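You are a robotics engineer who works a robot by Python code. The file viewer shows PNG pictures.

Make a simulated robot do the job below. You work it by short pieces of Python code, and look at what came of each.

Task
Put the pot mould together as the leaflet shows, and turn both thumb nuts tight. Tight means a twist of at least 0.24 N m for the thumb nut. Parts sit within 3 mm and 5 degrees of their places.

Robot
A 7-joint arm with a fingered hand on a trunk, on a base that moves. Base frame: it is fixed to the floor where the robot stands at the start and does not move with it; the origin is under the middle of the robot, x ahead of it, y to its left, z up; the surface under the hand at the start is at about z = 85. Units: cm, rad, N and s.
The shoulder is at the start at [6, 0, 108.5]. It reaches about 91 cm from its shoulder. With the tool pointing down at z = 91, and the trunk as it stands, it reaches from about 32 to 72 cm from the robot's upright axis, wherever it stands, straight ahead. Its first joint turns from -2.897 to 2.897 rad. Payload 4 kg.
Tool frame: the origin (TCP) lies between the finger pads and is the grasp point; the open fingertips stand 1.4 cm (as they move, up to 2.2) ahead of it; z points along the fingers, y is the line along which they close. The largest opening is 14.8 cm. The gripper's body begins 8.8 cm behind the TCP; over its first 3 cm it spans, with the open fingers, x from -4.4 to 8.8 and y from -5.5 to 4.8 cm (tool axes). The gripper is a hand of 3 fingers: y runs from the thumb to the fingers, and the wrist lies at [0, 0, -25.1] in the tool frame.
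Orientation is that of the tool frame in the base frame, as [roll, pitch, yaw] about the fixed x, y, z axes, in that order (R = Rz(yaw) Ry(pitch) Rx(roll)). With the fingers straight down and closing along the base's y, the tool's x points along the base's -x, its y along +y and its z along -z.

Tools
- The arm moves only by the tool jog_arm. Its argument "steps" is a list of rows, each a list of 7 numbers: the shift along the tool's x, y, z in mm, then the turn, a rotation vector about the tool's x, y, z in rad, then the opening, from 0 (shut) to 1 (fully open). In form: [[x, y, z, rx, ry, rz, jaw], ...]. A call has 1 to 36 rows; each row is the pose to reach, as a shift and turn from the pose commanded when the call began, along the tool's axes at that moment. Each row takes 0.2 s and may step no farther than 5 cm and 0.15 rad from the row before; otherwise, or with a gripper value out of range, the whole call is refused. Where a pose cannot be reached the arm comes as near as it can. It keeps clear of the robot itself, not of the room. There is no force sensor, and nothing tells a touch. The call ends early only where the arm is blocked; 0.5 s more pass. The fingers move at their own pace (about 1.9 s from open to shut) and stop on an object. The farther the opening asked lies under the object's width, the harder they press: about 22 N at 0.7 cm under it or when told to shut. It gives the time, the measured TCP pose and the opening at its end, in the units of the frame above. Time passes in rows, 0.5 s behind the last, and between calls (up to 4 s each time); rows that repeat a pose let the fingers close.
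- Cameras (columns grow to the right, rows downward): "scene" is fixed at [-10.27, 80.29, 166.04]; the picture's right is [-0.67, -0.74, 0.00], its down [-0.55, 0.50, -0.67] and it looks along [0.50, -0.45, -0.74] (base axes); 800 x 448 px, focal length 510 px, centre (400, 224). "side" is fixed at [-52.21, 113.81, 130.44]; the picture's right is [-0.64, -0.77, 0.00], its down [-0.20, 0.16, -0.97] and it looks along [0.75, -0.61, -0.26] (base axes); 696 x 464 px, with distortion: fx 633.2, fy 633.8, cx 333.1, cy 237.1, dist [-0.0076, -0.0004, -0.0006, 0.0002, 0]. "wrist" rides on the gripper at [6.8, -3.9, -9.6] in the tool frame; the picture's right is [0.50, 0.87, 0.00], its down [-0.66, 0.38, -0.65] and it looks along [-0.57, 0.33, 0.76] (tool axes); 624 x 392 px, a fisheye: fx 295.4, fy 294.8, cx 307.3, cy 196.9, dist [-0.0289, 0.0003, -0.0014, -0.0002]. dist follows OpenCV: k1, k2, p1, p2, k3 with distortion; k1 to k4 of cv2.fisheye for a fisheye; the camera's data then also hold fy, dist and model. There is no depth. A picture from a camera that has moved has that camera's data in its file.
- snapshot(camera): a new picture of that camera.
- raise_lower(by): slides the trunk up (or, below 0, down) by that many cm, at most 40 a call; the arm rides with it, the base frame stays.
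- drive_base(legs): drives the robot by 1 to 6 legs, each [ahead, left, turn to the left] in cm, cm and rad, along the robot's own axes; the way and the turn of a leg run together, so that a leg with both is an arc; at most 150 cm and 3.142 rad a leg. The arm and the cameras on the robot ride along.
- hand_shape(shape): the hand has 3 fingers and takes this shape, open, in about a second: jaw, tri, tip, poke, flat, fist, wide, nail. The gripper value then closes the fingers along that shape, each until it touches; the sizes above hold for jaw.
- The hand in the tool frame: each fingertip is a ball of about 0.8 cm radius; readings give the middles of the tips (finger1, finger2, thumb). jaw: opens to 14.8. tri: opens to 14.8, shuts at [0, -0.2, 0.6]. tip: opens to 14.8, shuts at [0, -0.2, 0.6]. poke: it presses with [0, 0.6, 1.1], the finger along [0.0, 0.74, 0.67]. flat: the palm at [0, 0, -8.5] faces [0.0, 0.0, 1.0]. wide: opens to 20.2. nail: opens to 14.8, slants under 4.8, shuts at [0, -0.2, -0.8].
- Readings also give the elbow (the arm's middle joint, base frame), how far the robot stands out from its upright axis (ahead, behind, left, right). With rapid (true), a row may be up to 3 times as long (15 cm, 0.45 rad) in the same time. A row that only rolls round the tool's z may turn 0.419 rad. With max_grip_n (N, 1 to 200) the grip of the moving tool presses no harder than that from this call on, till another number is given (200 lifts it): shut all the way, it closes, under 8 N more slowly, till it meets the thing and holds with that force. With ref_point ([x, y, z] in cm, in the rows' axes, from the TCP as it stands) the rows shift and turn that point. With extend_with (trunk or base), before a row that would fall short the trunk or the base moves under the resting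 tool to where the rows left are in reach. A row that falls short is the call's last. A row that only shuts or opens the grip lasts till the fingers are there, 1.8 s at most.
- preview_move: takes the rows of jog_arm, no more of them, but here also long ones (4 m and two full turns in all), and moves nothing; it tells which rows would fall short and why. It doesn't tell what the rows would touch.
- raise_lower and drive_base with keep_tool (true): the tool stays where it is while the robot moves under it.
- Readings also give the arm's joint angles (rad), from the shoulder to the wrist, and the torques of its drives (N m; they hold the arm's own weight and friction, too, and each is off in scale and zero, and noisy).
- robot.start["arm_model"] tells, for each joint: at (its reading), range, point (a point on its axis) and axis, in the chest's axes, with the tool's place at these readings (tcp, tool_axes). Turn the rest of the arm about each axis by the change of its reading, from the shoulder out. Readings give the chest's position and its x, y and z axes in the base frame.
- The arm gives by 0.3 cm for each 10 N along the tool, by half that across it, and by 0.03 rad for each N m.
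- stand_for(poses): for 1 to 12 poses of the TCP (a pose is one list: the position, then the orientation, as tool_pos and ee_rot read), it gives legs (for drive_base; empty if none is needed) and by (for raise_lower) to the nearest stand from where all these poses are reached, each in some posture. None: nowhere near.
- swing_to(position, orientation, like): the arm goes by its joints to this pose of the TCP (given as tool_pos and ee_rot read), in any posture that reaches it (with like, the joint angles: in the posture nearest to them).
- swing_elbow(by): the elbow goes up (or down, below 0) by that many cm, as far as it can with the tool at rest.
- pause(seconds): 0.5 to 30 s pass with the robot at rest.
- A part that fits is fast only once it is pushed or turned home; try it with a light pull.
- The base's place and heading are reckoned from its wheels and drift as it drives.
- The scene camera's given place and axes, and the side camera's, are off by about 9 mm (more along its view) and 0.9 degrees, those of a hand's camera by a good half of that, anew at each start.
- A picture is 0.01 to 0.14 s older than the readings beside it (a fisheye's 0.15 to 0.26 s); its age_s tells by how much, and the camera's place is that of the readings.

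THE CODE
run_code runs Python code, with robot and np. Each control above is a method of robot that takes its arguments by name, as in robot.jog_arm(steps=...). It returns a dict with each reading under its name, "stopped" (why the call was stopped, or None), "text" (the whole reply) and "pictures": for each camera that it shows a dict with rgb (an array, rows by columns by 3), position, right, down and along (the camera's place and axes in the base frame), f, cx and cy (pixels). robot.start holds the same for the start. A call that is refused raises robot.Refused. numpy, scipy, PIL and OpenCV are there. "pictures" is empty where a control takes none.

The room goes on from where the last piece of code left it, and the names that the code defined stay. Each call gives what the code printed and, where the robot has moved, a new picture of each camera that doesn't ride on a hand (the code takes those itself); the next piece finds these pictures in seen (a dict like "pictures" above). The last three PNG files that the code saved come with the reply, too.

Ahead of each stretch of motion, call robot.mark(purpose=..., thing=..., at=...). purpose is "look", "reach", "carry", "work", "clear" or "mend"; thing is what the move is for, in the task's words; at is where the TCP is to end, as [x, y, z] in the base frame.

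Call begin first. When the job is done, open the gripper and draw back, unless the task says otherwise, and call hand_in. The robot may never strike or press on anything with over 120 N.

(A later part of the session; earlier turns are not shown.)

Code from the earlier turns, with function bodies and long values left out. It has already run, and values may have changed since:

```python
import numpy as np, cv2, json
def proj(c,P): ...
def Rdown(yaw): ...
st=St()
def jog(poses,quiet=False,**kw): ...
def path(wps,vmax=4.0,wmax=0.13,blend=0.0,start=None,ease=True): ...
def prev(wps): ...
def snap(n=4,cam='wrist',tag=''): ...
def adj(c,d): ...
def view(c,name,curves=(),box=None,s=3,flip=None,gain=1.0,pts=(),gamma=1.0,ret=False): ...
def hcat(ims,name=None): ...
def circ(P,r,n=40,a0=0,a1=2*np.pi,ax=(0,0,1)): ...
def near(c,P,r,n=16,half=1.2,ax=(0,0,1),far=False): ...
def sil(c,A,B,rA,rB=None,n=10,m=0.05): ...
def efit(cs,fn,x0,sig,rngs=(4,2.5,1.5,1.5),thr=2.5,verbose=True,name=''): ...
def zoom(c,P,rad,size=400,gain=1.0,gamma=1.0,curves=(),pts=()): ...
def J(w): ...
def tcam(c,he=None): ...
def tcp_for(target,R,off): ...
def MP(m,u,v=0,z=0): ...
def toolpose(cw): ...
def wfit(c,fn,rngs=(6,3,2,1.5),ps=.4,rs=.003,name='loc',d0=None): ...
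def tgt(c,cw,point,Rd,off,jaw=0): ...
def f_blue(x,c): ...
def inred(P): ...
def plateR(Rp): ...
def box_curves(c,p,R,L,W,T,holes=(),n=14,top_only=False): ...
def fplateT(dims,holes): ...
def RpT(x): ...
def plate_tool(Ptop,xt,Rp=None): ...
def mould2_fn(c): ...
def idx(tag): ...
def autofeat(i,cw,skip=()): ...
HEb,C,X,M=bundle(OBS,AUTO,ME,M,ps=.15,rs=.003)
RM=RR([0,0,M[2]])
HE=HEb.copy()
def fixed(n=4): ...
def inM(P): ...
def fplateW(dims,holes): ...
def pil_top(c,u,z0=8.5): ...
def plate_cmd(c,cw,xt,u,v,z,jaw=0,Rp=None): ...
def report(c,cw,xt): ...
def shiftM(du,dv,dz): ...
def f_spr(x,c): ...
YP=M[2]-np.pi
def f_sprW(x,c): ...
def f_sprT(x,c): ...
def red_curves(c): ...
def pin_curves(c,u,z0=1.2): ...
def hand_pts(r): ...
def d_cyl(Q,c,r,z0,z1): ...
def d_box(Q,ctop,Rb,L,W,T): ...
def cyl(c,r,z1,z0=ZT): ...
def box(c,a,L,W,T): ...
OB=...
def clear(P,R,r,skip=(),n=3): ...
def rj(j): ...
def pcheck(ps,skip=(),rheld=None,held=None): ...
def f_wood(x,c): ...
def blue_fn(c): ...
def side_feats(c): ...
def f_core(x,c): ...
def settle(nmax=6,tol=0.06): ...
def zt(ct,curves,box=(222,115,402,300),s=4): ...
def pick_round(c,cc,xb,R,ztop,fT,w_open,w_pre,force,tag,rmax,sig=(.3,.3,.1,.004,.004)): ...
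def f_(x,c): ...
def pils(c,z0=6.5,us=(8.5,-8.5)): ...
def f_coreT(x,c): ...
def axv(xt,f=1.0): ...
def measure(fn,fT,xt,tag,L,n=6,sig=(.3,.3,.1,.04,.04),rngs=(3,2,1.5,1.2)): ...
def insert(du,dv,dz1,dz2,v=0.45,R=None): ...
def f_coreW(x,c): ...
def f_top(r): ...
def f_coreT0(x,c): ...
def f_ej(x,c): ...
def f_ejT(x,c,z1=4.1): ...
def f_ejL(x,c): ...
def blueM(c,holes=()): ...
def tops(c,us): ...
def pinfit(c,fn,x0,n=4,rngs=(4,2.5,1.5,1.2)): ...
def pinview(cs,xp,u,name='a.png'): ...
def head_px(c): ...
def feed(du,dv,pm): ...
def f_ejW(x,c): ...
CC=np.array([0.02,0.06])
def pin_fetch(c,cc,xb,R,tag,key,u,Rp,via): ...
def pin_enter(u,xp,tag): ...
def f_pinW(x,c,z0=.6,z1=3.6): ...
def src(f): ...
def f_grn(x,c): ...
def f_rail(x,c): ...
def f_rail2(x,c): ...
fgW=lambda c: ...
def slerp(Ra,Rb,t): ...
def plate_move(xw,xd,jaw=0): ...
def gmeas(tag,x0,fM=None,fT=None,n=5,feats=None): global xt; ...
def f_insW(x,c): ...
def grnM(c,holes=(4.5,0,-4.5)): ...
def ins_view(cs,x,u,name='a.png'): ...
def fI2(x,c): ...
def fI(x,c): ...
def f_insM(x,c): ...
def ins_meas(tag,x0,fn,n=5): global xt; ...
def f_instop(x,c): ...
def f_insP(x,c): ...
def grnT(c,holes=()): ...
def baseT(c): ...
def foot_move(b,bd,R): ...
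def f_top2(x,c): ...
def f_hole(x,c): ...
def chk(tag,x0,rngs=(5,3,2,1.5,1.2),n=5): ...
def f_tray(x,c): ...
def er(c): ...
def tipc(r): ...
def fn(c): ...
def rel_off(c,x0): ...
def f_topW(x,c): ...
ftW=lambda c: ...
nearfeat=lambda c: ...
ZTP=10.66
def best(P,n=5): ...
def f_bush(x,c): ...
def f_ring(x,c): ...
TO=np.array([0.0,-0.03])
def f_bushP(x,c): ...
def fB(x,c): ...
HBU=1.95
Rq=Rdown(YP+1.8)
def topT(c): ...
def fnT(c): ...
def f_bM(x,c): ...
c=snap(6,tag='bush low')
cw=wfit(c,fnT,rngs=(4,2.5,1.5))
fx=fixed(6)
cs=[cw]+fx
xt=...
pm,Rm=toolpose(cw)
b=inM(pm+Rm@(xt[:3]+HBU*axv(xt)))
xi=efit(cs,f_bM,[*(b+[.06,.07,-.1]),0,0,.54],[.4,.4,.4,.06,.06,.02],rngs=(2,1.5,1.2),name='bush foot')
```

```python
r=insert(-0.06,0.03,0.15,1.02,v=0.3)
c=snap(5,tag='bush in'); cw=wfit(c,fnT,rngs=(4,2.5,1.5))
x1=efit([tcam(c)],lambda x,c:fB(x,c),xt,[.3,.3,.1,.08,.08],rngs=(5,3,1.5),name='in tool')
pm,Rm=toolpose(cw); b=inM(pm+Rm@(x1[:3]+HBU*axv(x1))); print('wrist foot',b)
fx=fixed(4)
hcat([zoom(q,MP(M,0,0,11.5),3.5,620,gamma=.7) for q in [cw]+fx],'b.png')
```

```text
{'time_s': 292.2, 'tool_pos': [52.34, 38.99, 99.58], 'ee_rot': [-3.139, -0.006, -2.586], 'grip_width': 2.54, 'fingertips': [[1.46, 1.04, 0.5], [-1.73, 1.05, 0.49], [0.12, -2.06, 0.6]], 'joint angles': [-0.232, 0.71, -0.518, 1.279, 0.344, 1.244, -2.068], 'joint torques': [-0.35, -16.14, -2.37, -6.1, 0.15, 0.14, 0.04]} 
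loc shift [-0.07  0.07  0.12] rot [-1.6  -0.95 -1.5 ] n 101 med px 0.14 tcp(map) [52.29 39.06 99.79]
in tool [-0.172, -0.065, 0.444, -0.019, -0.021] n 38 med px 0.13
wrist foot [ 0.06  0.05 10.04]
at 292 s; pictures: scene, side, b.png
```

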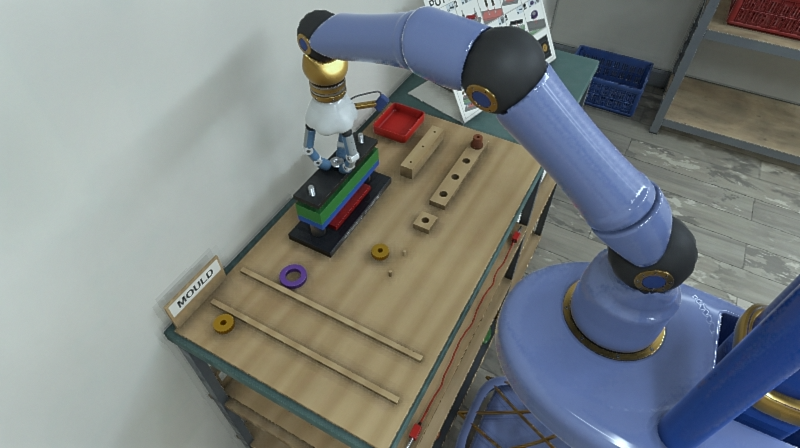

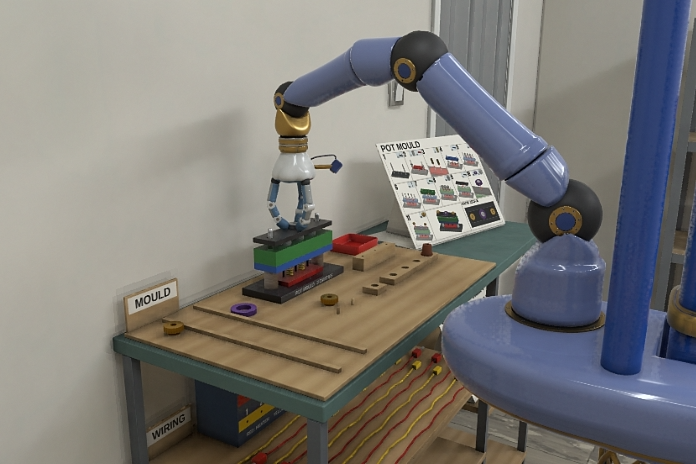

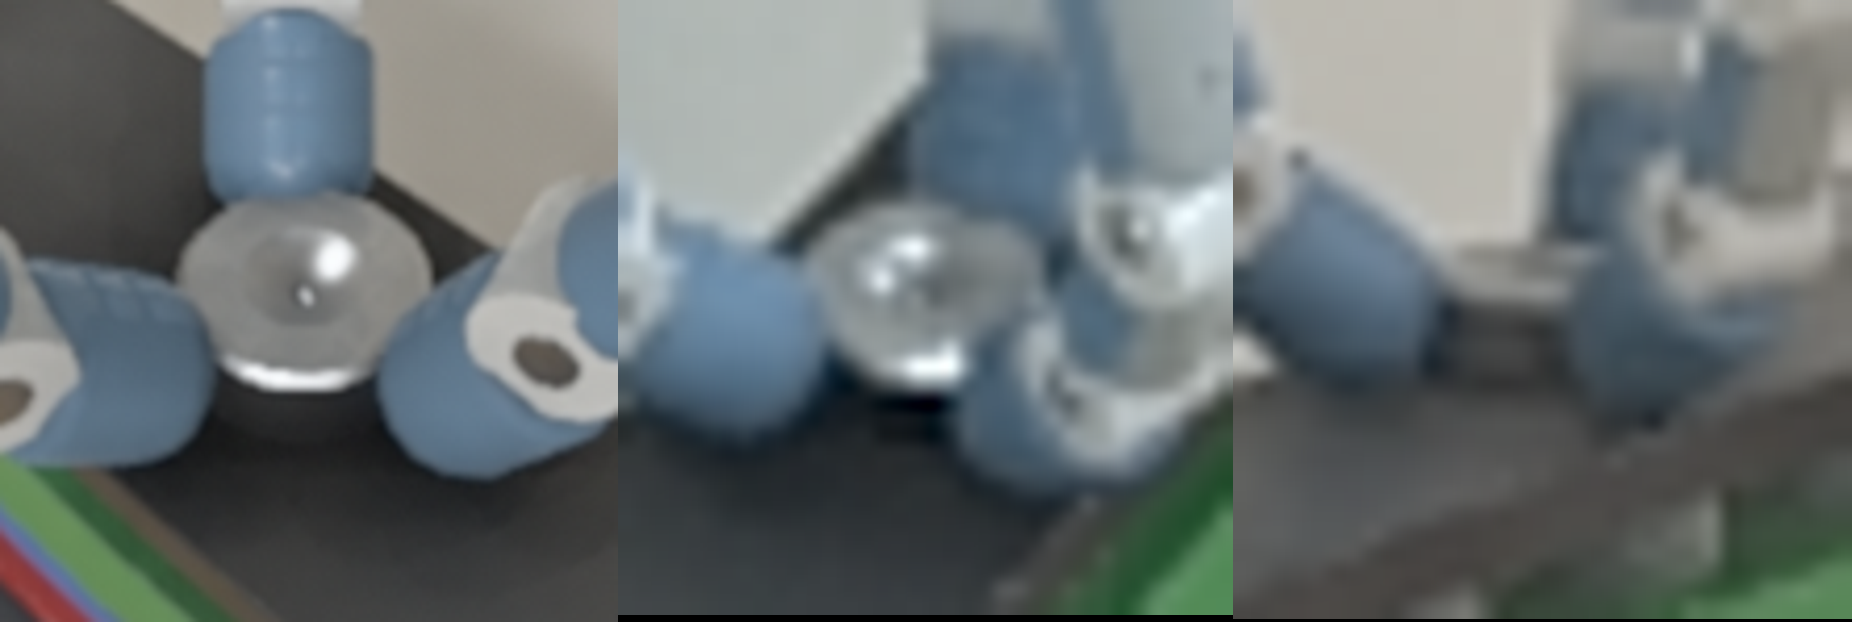

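```python
robot.mark(purpose='clear',thing='sprue bush',at=(st.p+[0,0,2.5]).tolist())
jog([(st.p,st.R,J(4.0)),(st.p,st.R,J(4.0))],quiet=True)
c=snap(5,tag='bush rel'); cw=wfit(c,fnT,rngs=(4,2.5,1.5)); fx=fixed(5); cs=[cw]+fx
def f_bT(x,c):
    up=RM@np.array([x[3],-x[4],1.]); up/=np.linalg.norm(up); T=MP(M,*x[:3]); return [circ(T-up*.08,1.415,40,ax=up)]
xbu=efit(cs,f_bT,[0.03,0,11.8,0,0],[.3,.3,.3,.05,.05],rngs=(3,2,1.5,1.2),name='bush top')
hcat([zoom(q,MP(M,0,0,11.5),3.5,620,gamma=.7,curves=f_bT(xbu,q)) for q in cs],'b.png')
OB['bushM']=cyl(MP(M,*xbu[:2],0)[:2],1.42,M[3]+11.85)
for y in np.arange(1.3,1.9,.1):
    R=Rdown(YP+y); P=tcp_for(X['ring'],R,[*CC,.68]); print(round(y,2),clear(P,R,rj(J(6.2)),skip=('ring','board'),n=3),clear(P+[0,0,5],R,rj(J(6.2)),skip=('ring',),n=1))
```

```text
loc shift [-0.06  0.08 -0.01] rot [-1.99 -0.47 -1.3 ] n 99 med px 0.14 tcp(map) [52.3  39.08 99.7 ]
bush top [0.085, 0.007, 11.904, 0.013, -0.017] n 118 med px 0.14
1.3 [(-0.49, 'rail1'), (1.56, 'bluM'), (1.7, 'grnM')] [(1.6, 'topM')]
1.4 [(-0.28, 'rail1'), (1.4, 'bluM'), (1.56, 'grnM')] [(1.45, 'topM')]
1.5 [(-0.0, 'rail1'), (1.33, 'bluM'), (1.49, 'grnM')] [(1.38, 'topM')]
1.6 [(0.12, 'rail1'), (1.31, 'bluM'), (1.48, 'grnM')] [(1.36, 'topM')]
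1.7 [(-0.17, 'rail1'), (1.37, 'bluM'), (1.53, 'grnM')] [(1.42, 'topM')]
1.8 [(-0.42, 'rail1'), (1.48, 'bluM'), (1.63, 'grnM')] [(1.53, 'topM')]
at 294 s; pictures: scene, side, b.png
```

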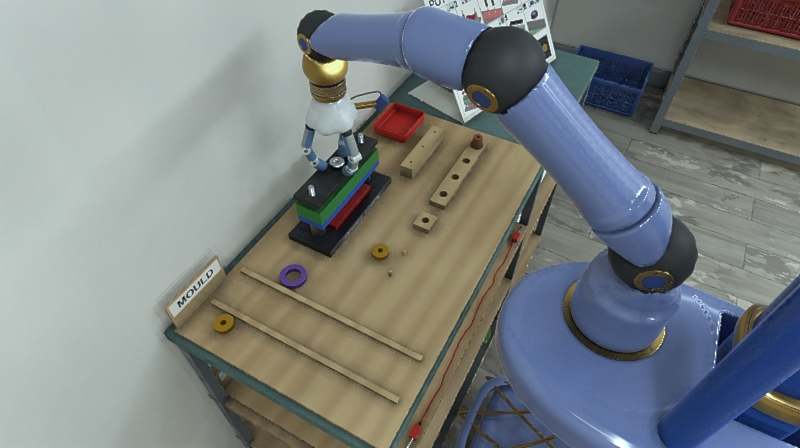

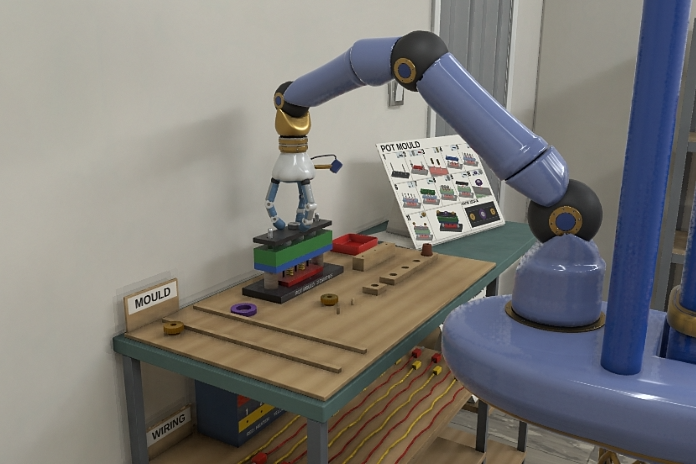

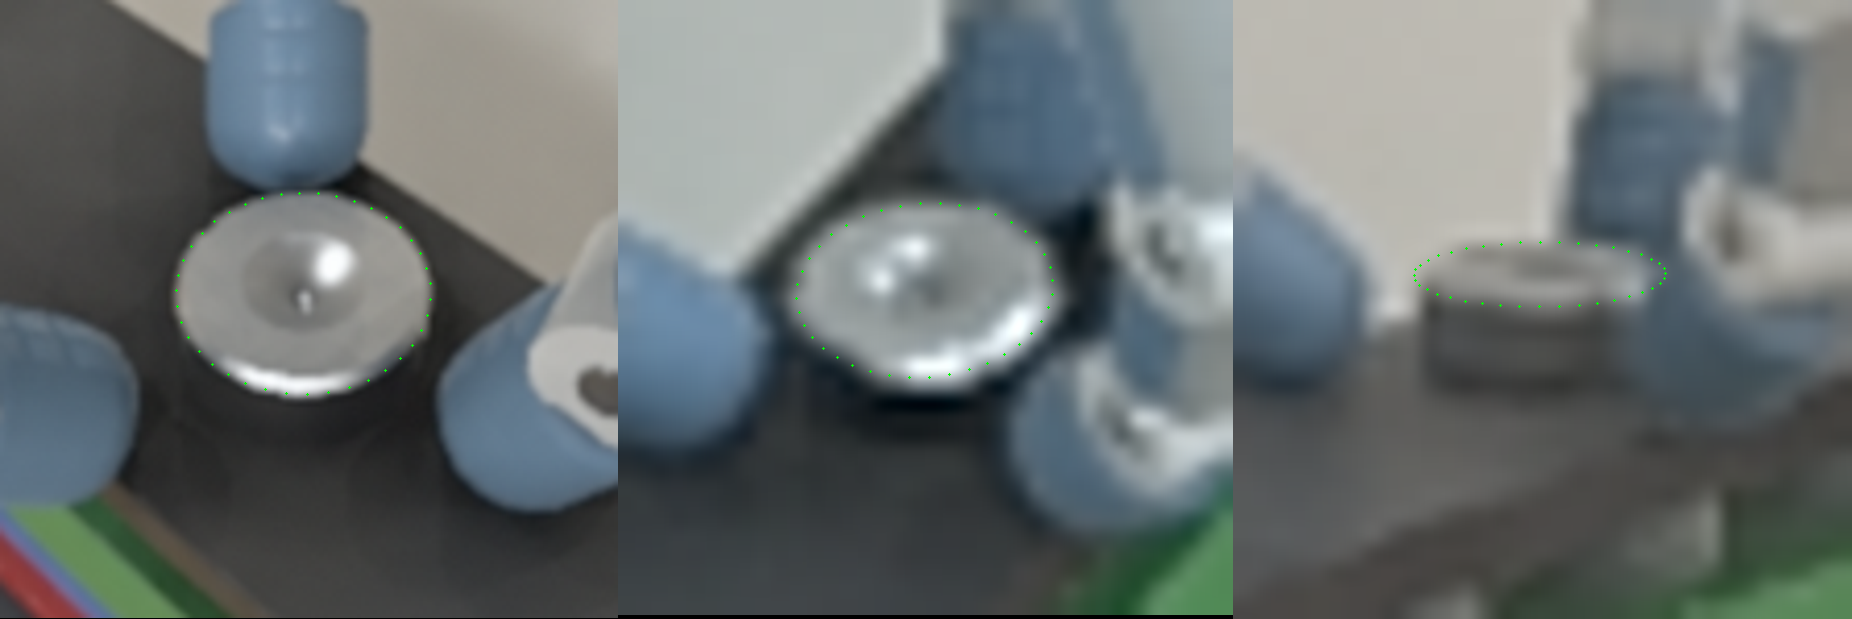

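```python
Rr=Rdown(YP+np.pi/2); wo=6.0
Pr=tcp_for(X['ring'],Rr,[*CC,.68]); print(clear(Pr,Rr,rj(J(wo)),skip=('ring',),n=3), inM(X['ring']))
w=[(st.p+[0,0,2.6],st.R,J(4.0)),(MP(M,8,-1,16.5),Rdown(YP+1.7),J(5.5)),(Pr+shiftM(0,0,14.5),Rr,J(wo)),(Pr+[0,0,3.0],Rr,J(wo))]
ps=path(w); pcheck(ps); r=prev(w+[(Pr,Rr,J(wo))])
assert 'every row is in reach' in r['text']
robot.mark(purpose='reach',thing='locating ring',at=Pr.tolist())
jog(ps)
c=snap(6,tag='ring pre'); c0=adj(c,HE)
xr=efit([c0],f_ring,[*X['ring'],2.48,1.43,1.0],[.5,.5,.01,.05,.1,.1],rngs=(8,4,2,1.5),name='ring (reading frame)')
hcat([view(c0,None,[proj(c0,q) for q in f_ring(xr,c0)+f_rail([22.56,-30,8,1,.8,0],c0)],(0,0,624,392),2.4,ret=True)],'a.png')
```

```text
[(0.25, 'board'), (0.25, 'rail1'), (1.35, 'bluM')] [19.14 -1.52 -0.51]
clearance [(0.62, 'bushM'), (0.93, 'topM'), (1.38, 'grnM'), (1.77, 'pilL'), (1.94, 'iR')]
every row is in reach
fingertips at the last pose, as now bent (base frame): [[42.1, 57.1, 86.9], [46.6, 58.6, 86.9], [45.7, 53.9, 86.9]]
{'time_s': 296.2, 'tool_pos': [44.7, 56.75, 90.26], 'ee_rot': [-3.139, -0.002, -2.812], 'grip_width': 5.87, 'fingertips': [[3.33, 2.02, 0.6], [-3.3, 1.88, 0.54], [-0.01, -3.73, 0.59]], 'joint angles': [-0.571, 0.846, -0.496, 1.349, 0.419, 1.052, -1.541], 'joint torques': [-0.24, -17.12, -3.13, -5.12, 0.01, -0.05, 0.05]} 
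ring (reading frame) [44.858, 56.687, 86.85, 2.517, 1.47, 0.894] n 85 med px 0.18
at 296 s; pictures: scene, side, a.png
```

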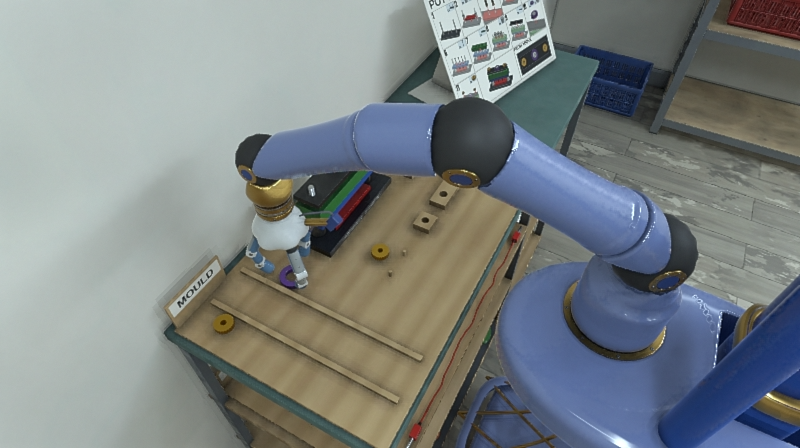

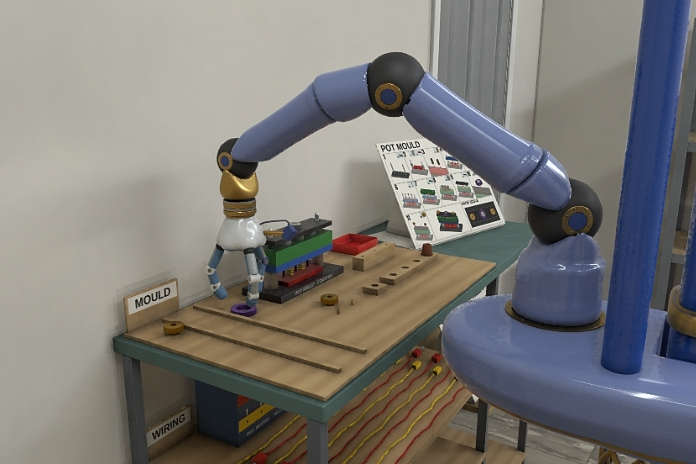

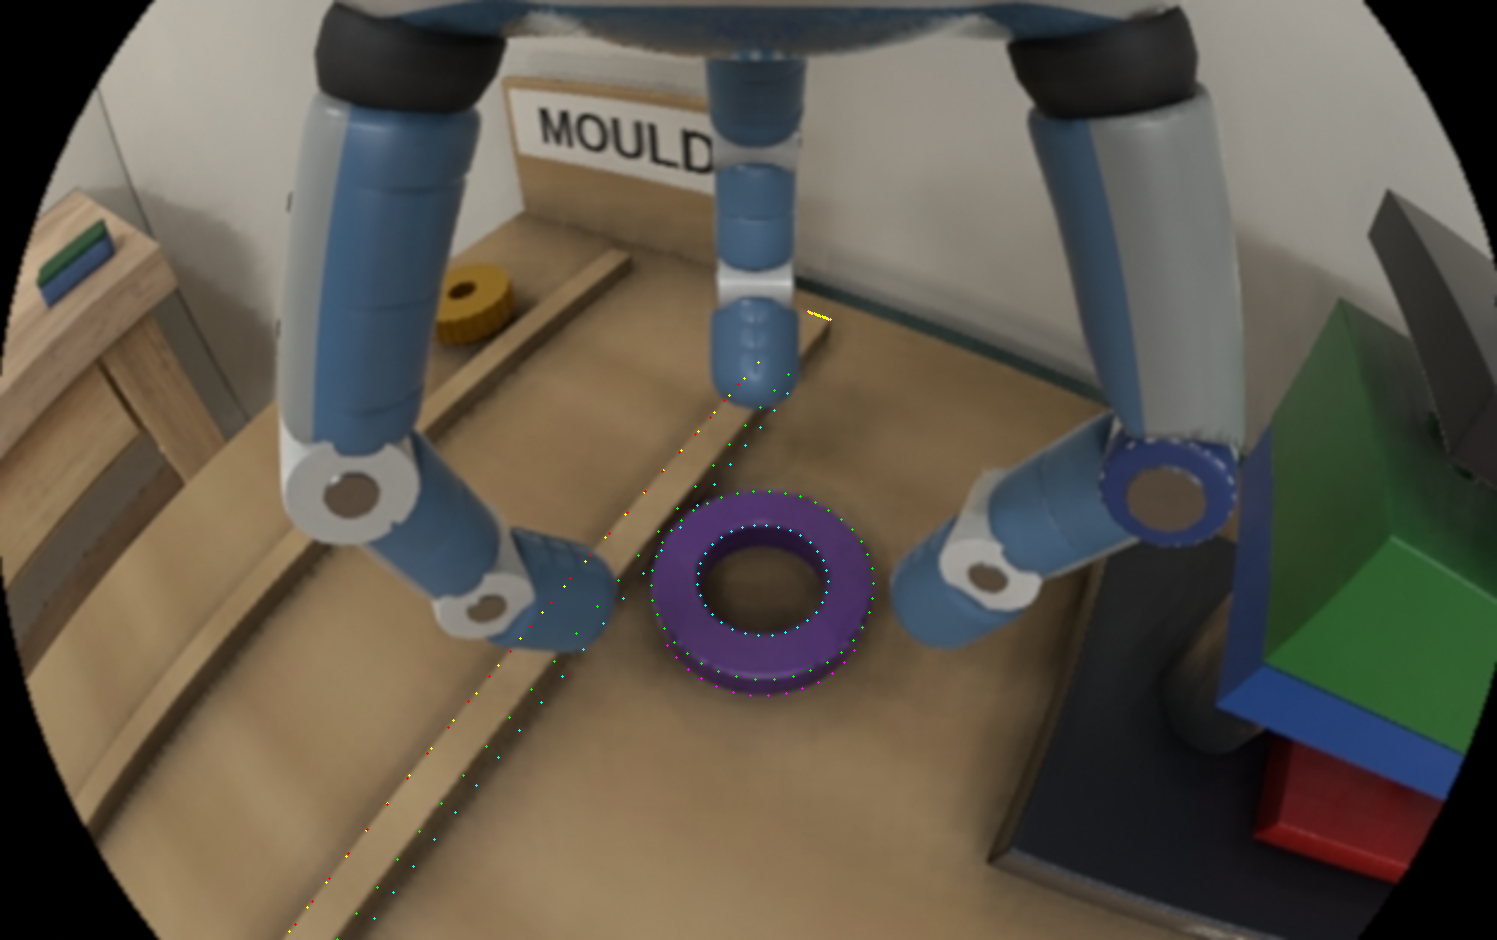

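```python
def fR(x,c):
    P=np.array(x[:3]); a=axv(x); a=a/np.linalg.norm(a)
    return [circ(P+a*.04,2.5,56,ax=a),circ(P,1.46,40,ax=a),near(c,P+a*.95,2.5,14,.6,ax=a)]
a=tgt(c,c0,xr[:3],Rr,[*CC,0.66],J(wo))
jog(path([a],vmax=1.0))
c=snap(6,tag='ring at'); ct=tcam(c)
xt=efit([ct],fR,[*CC,.66,0,0],[.3,.3,.15,.004,.004],rngs=(6,3,2,1.5),name='in tool')
fx=fixed(4)
hcat([zt(ct,fR(xt,ct),(202,105,422,310),3.8),zoom(fx[1],X['ring']+[0,0,1],6,780)],'a.png'); print(st.p)
```

```text
{'time_s': 297.4, 'tool_pos': [44.79, 56.52, 87.55], 'ee_rot': [-3.139, -0.002, -2.812], 'grip_width': 5.87, 'fingertips': [[3.33, 2.02, 0.6], [-3.3, 1.88, 0.54], [-0.01, -3.73, 0.59]], 'joint angles': [-0.557, 0.887, -0.473, 1.361, 0.429, 0.998, -1.55], 'joint torques': [-0.23, -17.48, -3.0, -4.99, 0.02, 0.0, 0.06]} 
in tool [-0.07, 0.02, 0.81, -0.005, 0.003] n 110 med px 0.26
[45.   56.6  87.59]
at 297 s; pictures: scene, side, a.png
```

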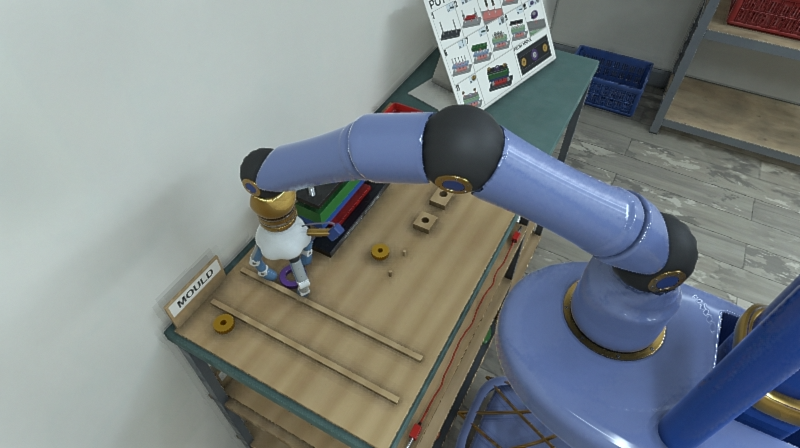

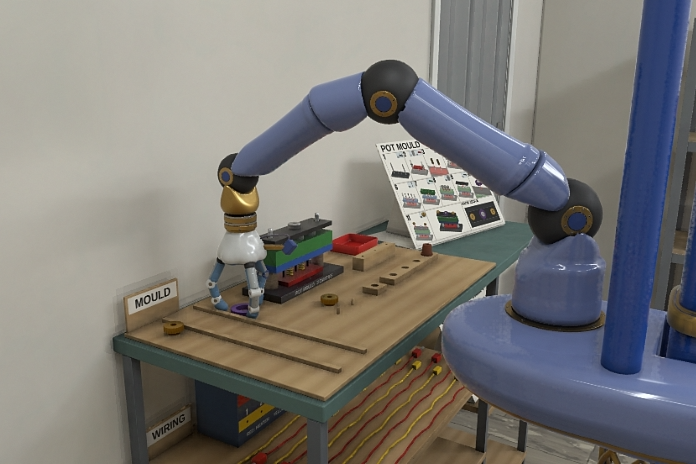

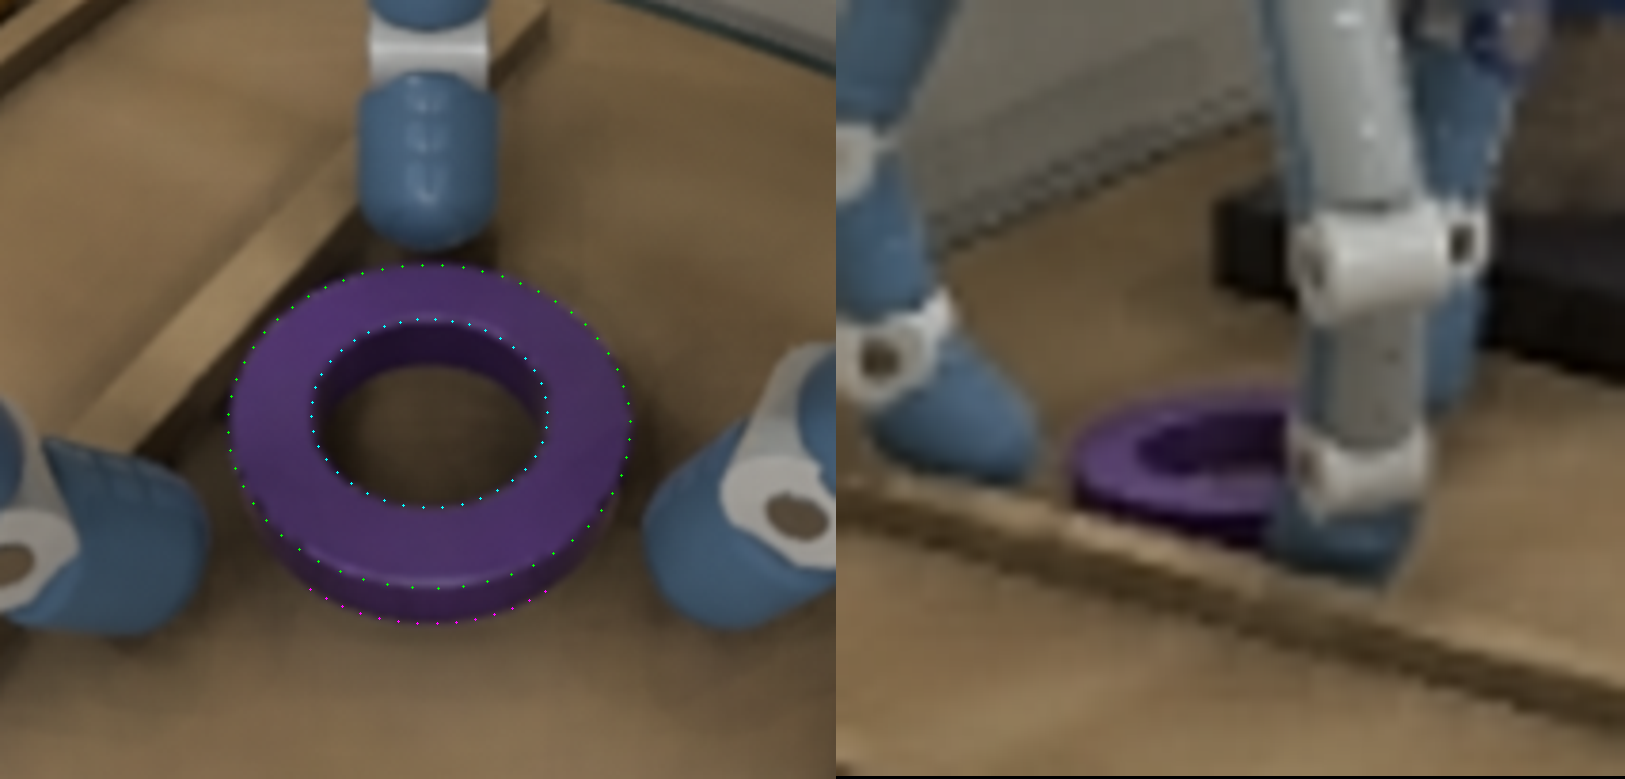

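```python
P=st.p+st.R@np.array([-0.04,-0.03,0.2])
r=jog([(st.p+(P-st.p)*.4,st.R,J(5.3)),(P,st.R,J(5.2)),(P,st.R,0),(P,st.R,0)],max_grip_n=6); settle()
c=snap(6,tag='ring grip'); ct=tcam(c)
xt=efit([ct],fR,[*CC,.62,0,0],[.3,.3,.15,.02,.02],rngs=(6,3,2,1.5),name='in tool'); print(tipc(st.last))
hcat([zt(ct,fR(xt,ct),(202,105,422,310),3.8)],'a.png')
```

```text
{'time_s': 299.0, 'tool_pos': [44.96, 56.7, 87.31], 'ee_rot': [-3.14, 0.0, -2.812], 'grip_width': 4.65, 'fingertips': [[2.71, 1.42, 0.48], [-2.65, 1.48, 0.5], [-0.04, -2.98, 0.66]], 'joint angles': [-0.553, 0.888, -0.469, 1.361, 0.431, 0.993, -1.553], 'joint torques': [0.09, -14.95, -2.99, -4.26, -0.21, 0.5, 0.08]} 
{'time_s': 299.5, 'grip_width': 4.61, 'fingertips': [[2.71, 1.42, 0.48], [-2.65, 1.48, 0.5], [-0.04, -2.98, 0.66]], 'joint torques': [0.12, -15.3, -2.81, -3.83, -0.13, 0.42, 0.05]} 
in tool [-0.025, 0.1, 0.544, -0.005, 0.012] n 106 med px 0.23
(array([0.01, 0.05]), np.float64(3.0259384350078675))
at 300 s; pictures: scene, side, a.png
```

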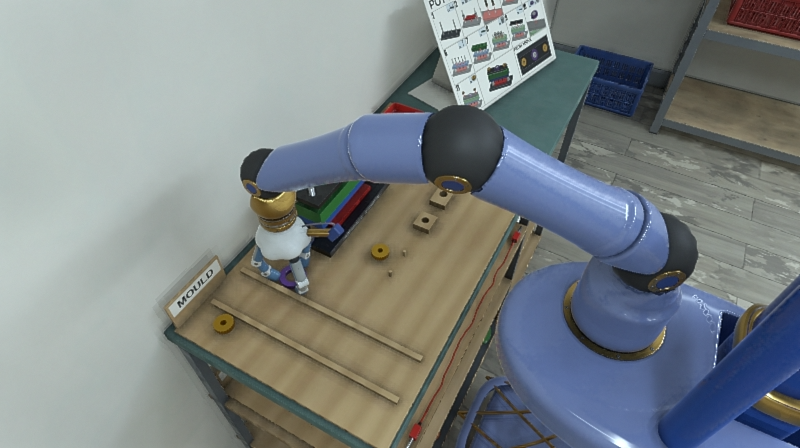

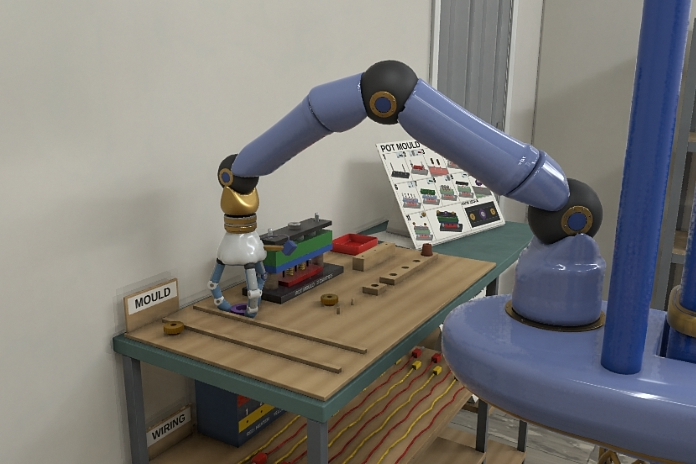

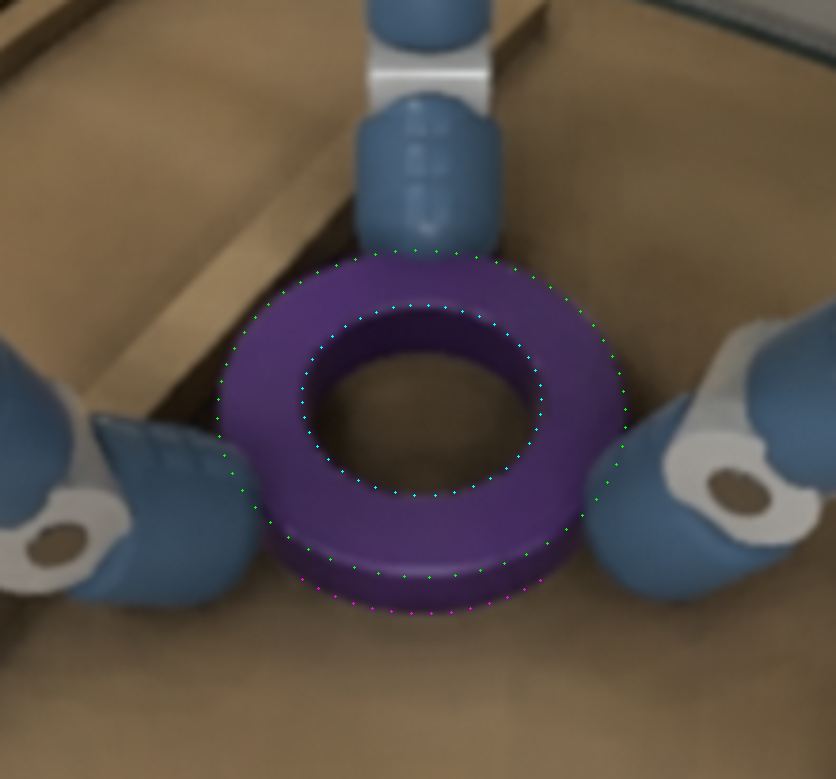

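```python
OB.pop('ring',None)
robot.mark(purpose='carry',thing='locating ring',at=MP(M,0,0,12.3).tolist())
jog(path([(st.p+[0,0,1.6],st.R,0)],vmax=0.45))
c=snap(6,tag='ring lift'); ct=tcam(c)
x1=efit([ct],fR,xt,[.3,.3,.3,.04,.04],rngs=(8,5,3,2,1.5),name='in tool'); print(tipc(st.last))
fx=fixed(4)
hcat([zt(ct,fR(x1,ct),(202,105,422,310),3.8),zoom(fx[1],X['ring']+[0,0,2],6,780)],'a.png')
```

```text
{'time_s': 300.7, 'tool_pos': [45.02, 56.46, 88.87], 'ee_rot': [-3.139, -0.002, -2.812], 'grip_width': 4.62, 'fingertips': [[2.71, 1.42, 0.48], [-2.65, 1.48, 0.5], [-0.04, -2.98, 0.66]], 'joint angles': [-0.555, 0.864, -0.475, 1.354, 0.417, 1.023, -1.545], 'joint torques': [0.07, -16.78, -2.97, -5.85, -0.02, 0.1, 0.05]} 
in tool [-0.013, 0.073, 0.551, -0.006, 0.006] n 106 med px 0.22
(array([0.01, 0.05]), np.float64(3.0259384350078675))
at 301 s; pictures: scene, side, a.png
```

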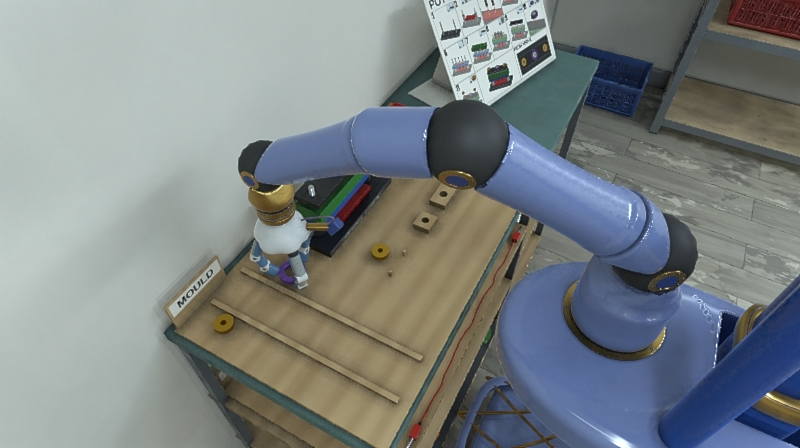

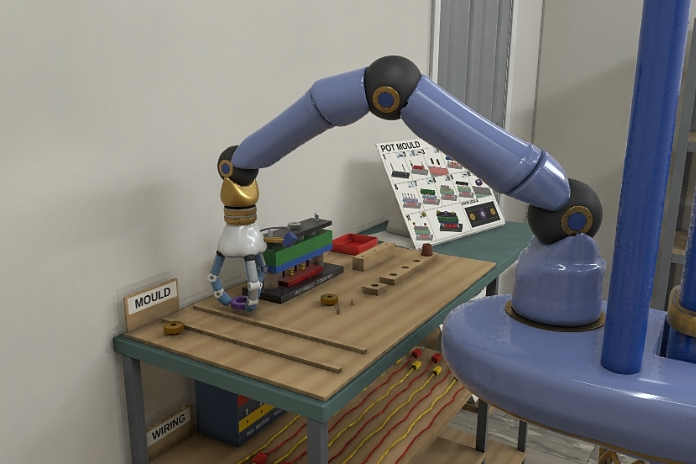

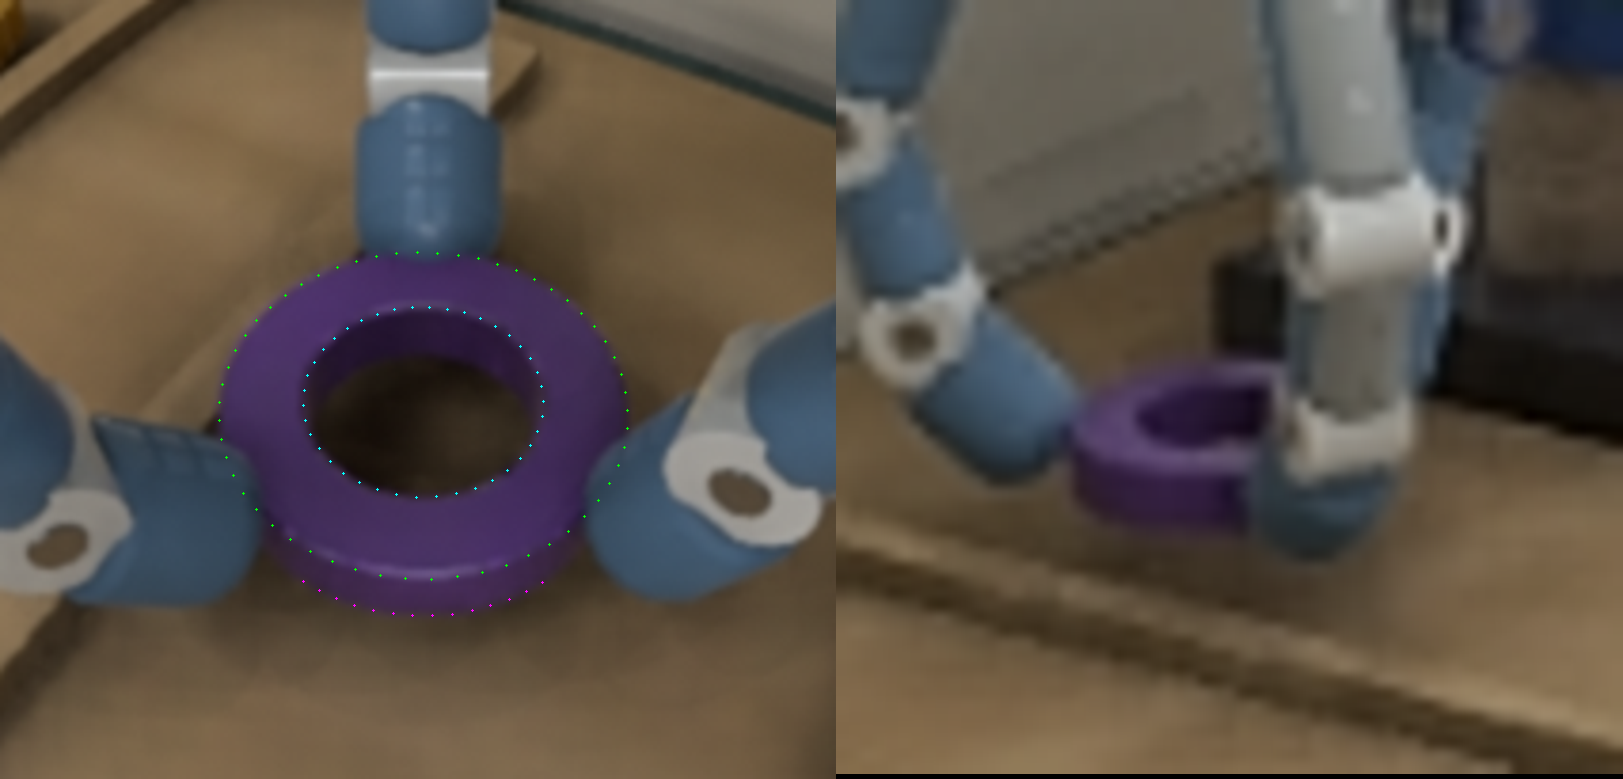

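```python
xt=x1
Pov=tcp_for(MP(M,*xbu[:2],13.45),Rq,xt[:3])+shiftM(0,0.05,0)
w=[(MP(M,19,-1.5,11),Rr,0),(MP(M,15,-1,16),Rdown(YP+1.62),0),(MP(M,4,0,16),Rdown(YP+1.75),0),(Pov+[0,0,.8],Rq,0),(Pov,Rq,0)]
ps=path(w,vmax=2.6); ps=[(st.p+(ps[0][0]-st.p)*.4,ps[0][1],0)]+ps
pp=np.array([[2.5*np.cos(t),2.5*np.sin(t),1.55] for t in np.arange(0,6.28,.3)]); print(len(ps),pcheck(ps,rheld=3.05,held=(pp,0),skip=('board',)))
jog(ps)
def f_rM(x,c):
    up=RM@np.array([x[3],-x[4],1.]); up/=np.linalg.norm(up); T=MP(M,*x[:3])
    return [circ(T-up*.04,2.5,48,ax=up),circ(T,1.46,32,ax=up),near(c,T-up*.97,2.5,14,.7,ax=up)]
def ring_meas(tag,z):
    global xt
    c=snap(6,tag=tag); cw=wfit(c,fnT,rngs=(4,2.5,1.5)); fx=fixed(6); cs=[cw]+fx
    xt=efit([tcam(c)],fR,xt,[.3,.3,.3,.04,.04],rngs=(5,3,2,1.5),name='in tool')
    pm,Rm=toolpose(cw); b=inM(pm+Rm@xt[:3]); print('wrist top',b,RM.T@Rm@-axv(xt)*[1,-1,1])
    x=efit(cs,f_rM,[*b,0,0],[.3,.3,.3,.05,.05],rngs=(2.5,1.5,1.2),name='ring top (all)')
    xf=efit(fx,f_rM,x,[.3,.3,.3,.05,.05],rngs=(2,1.5,1.2),name='ring top (fixed)')
    hcat([zoom(q,MP(M,0,0,12.3),4.2,620,gamma=.7,curves=f_rM(x,q)+f_bT(xbu,q)) for q in cs],'b.png')
    return c,cw,cs,x,xf
c,cw,cs,x,xf=ring_meas('ring over',13.45)
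```

```text
clearance [(1.06, 'rail1'), (1.16, 'bushM'), (1.69, 'grnM'), (1.7, 'topM'), (1.75, 'bluM')]
15 1.06
{'time_s': 304.1, 'tool_pos': [52.51, 38.95, 101.23], 'ee_rot': [-3.14, 0.0, -2.585], 'grip_width': 4.57, 'fingertips': [[2.71, 1.42, 0.48], [-2.63, 1.46, 0.61], [-0.04, -2.98, 0.66]], 'joint angles': [-0.229, 0.696, -0.522, 1.251, 0.339, 1.279, -2.065], 'joint torques': [-0.58, -16.31, -2.75, -5.84, -0.06, -0.02, 0.08]} 
loc shift [-0.05  0.16  0.12] rot [-1.51 -0.22 -1.35] n 105 med px 0.17 tcp(map) [ 52.42  39.11 101.4 ]
in tool [0.028, 0.054, 0.505, 0.016, 0.007] n 100 med px 0.19
wrist top [ 0.18 -0.07 13.54] [0.   0.02 1.  ]
ring top (all) [0.261, -0.005, 13.375, -0.014, 0.01] n 262 med px 0.31
ring top (fixed) [0.114, -0.044, 13.284, -0.028, -0.0] n 181 med px 0.27
at 304 s; pictures: scene, side, b.png
```

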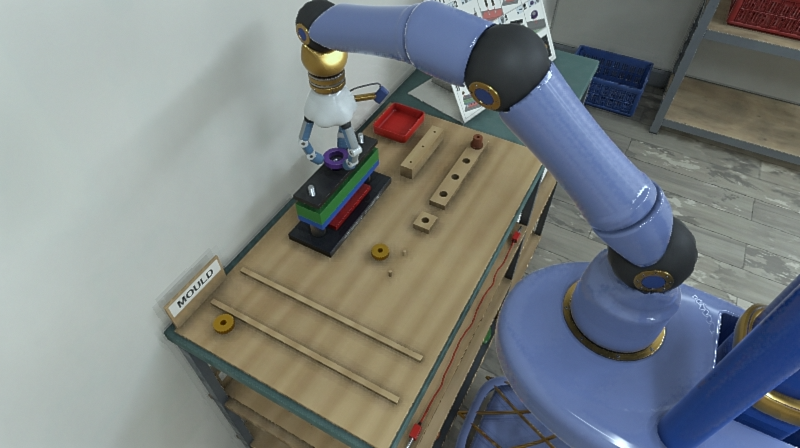

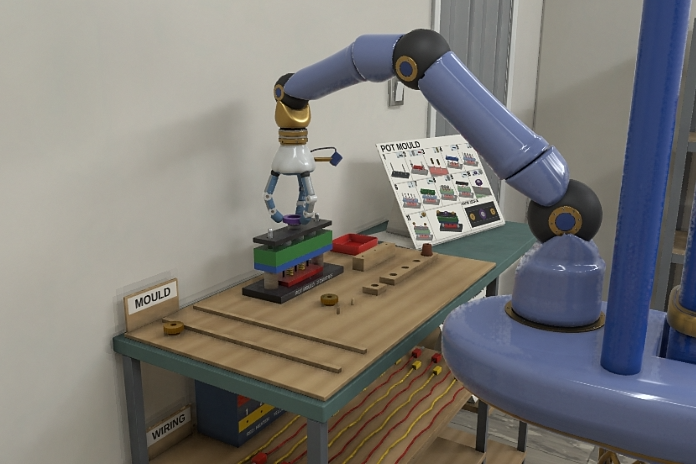

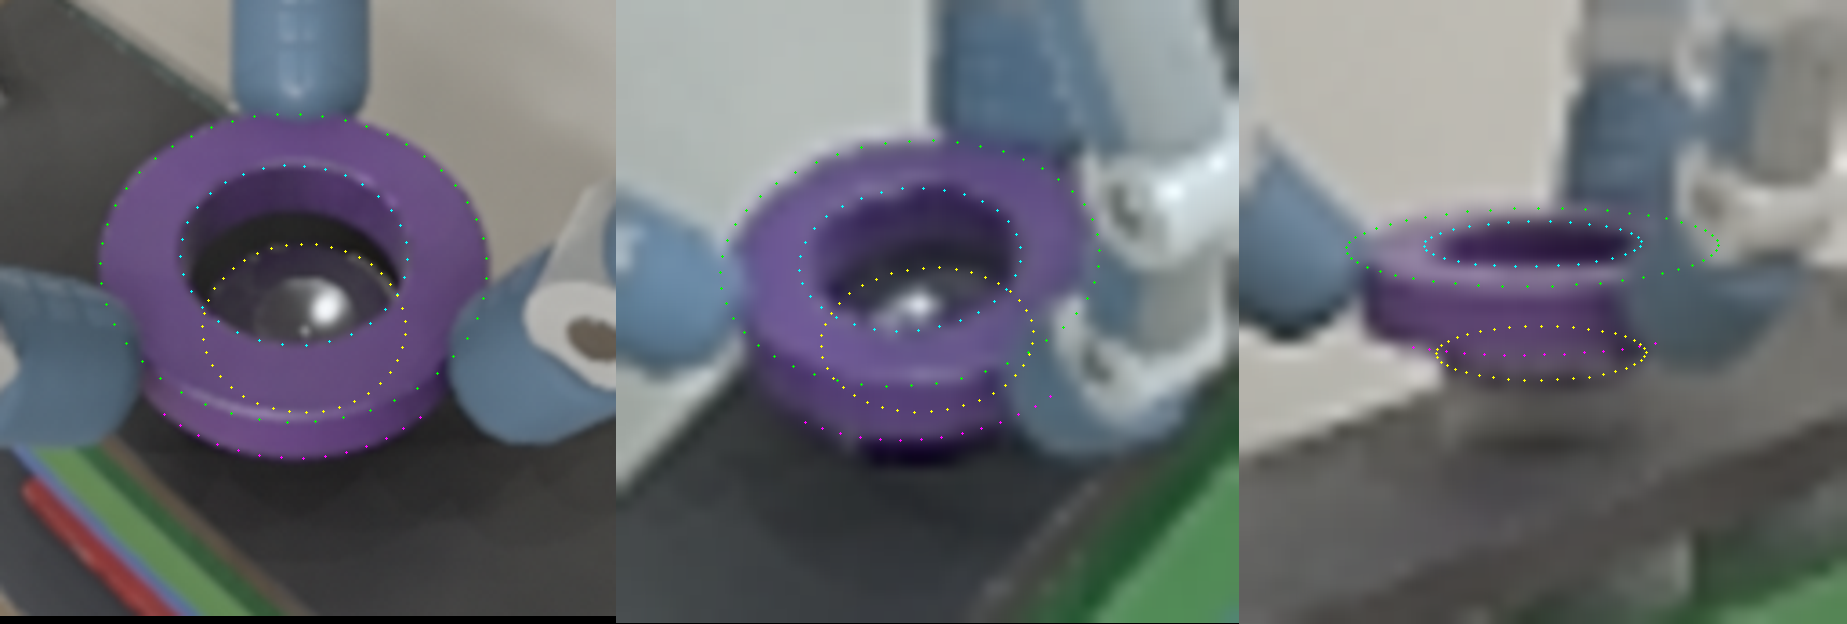

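```python
jog(path([(st.p+shiftM(-0.11,0.07,-0.28),st.R,0)],vmax=0.3),quiet=True)
c,cw,cs,x,xf=ring_meas('ring low',13.1)
def rel_ring(cw,fx,x):
    # bush seen through the ring (wrist) and under it (side)
    def fb(y,c):
        T=MP(M,y[0],y[1],11.9)
        if c['cam']=='wrist': return [near(c,T-[0,0,.06],1.38,20,.75,far=True)]
        return sil(c,T-[0,0,.25],T-[0,0,.9],1.415,n=6)
    y=efit([cw,fx[1]],fb,xbu[:2],[.2,.2],rngs=(2,1.5,1.2),name='bush (wrist+side)')
    z=efit([cw,fx[1]],f_rM,x,[.3,.3,.3,.02,.02],rngs=(2,1.5,1.2),name='ring (wrist+side)')
    print('ring - bush',z[:2]-y)
rel_ring(cw,cs[1:],x)
```

```text
loc shift [-0.12  0.01  0.11] rot [-2.8  -0.55 -1.01] n 102 med px 0.17 tcp(map) [ 52.49  39.   101.11]
in tool [0.031, 0.056, 0.503, 0.017, 0.002] n 102 med px 0.19
wrist top [ 0.05 -0.04 13.25] [0.01 0.02 1.  ]
ring top (all) [0.09, -0.001, 13.171, -0.006, 0.013] n 264 med px 0.27
ring top (fixed) [0.055, -0.02, 13.132, -0.025, 0.008] n 180 med px 0.26
bush (wrist+side) [0.09, 0.019] n 26 med px 0.35
ring (wrist+side) [0.09, -0.0, 13.172, -0.004, 0.009] n 176 med px 0.27
ring - bush [-0.   -0.02]
at 305 s; pictures: scene, side, b.png
```

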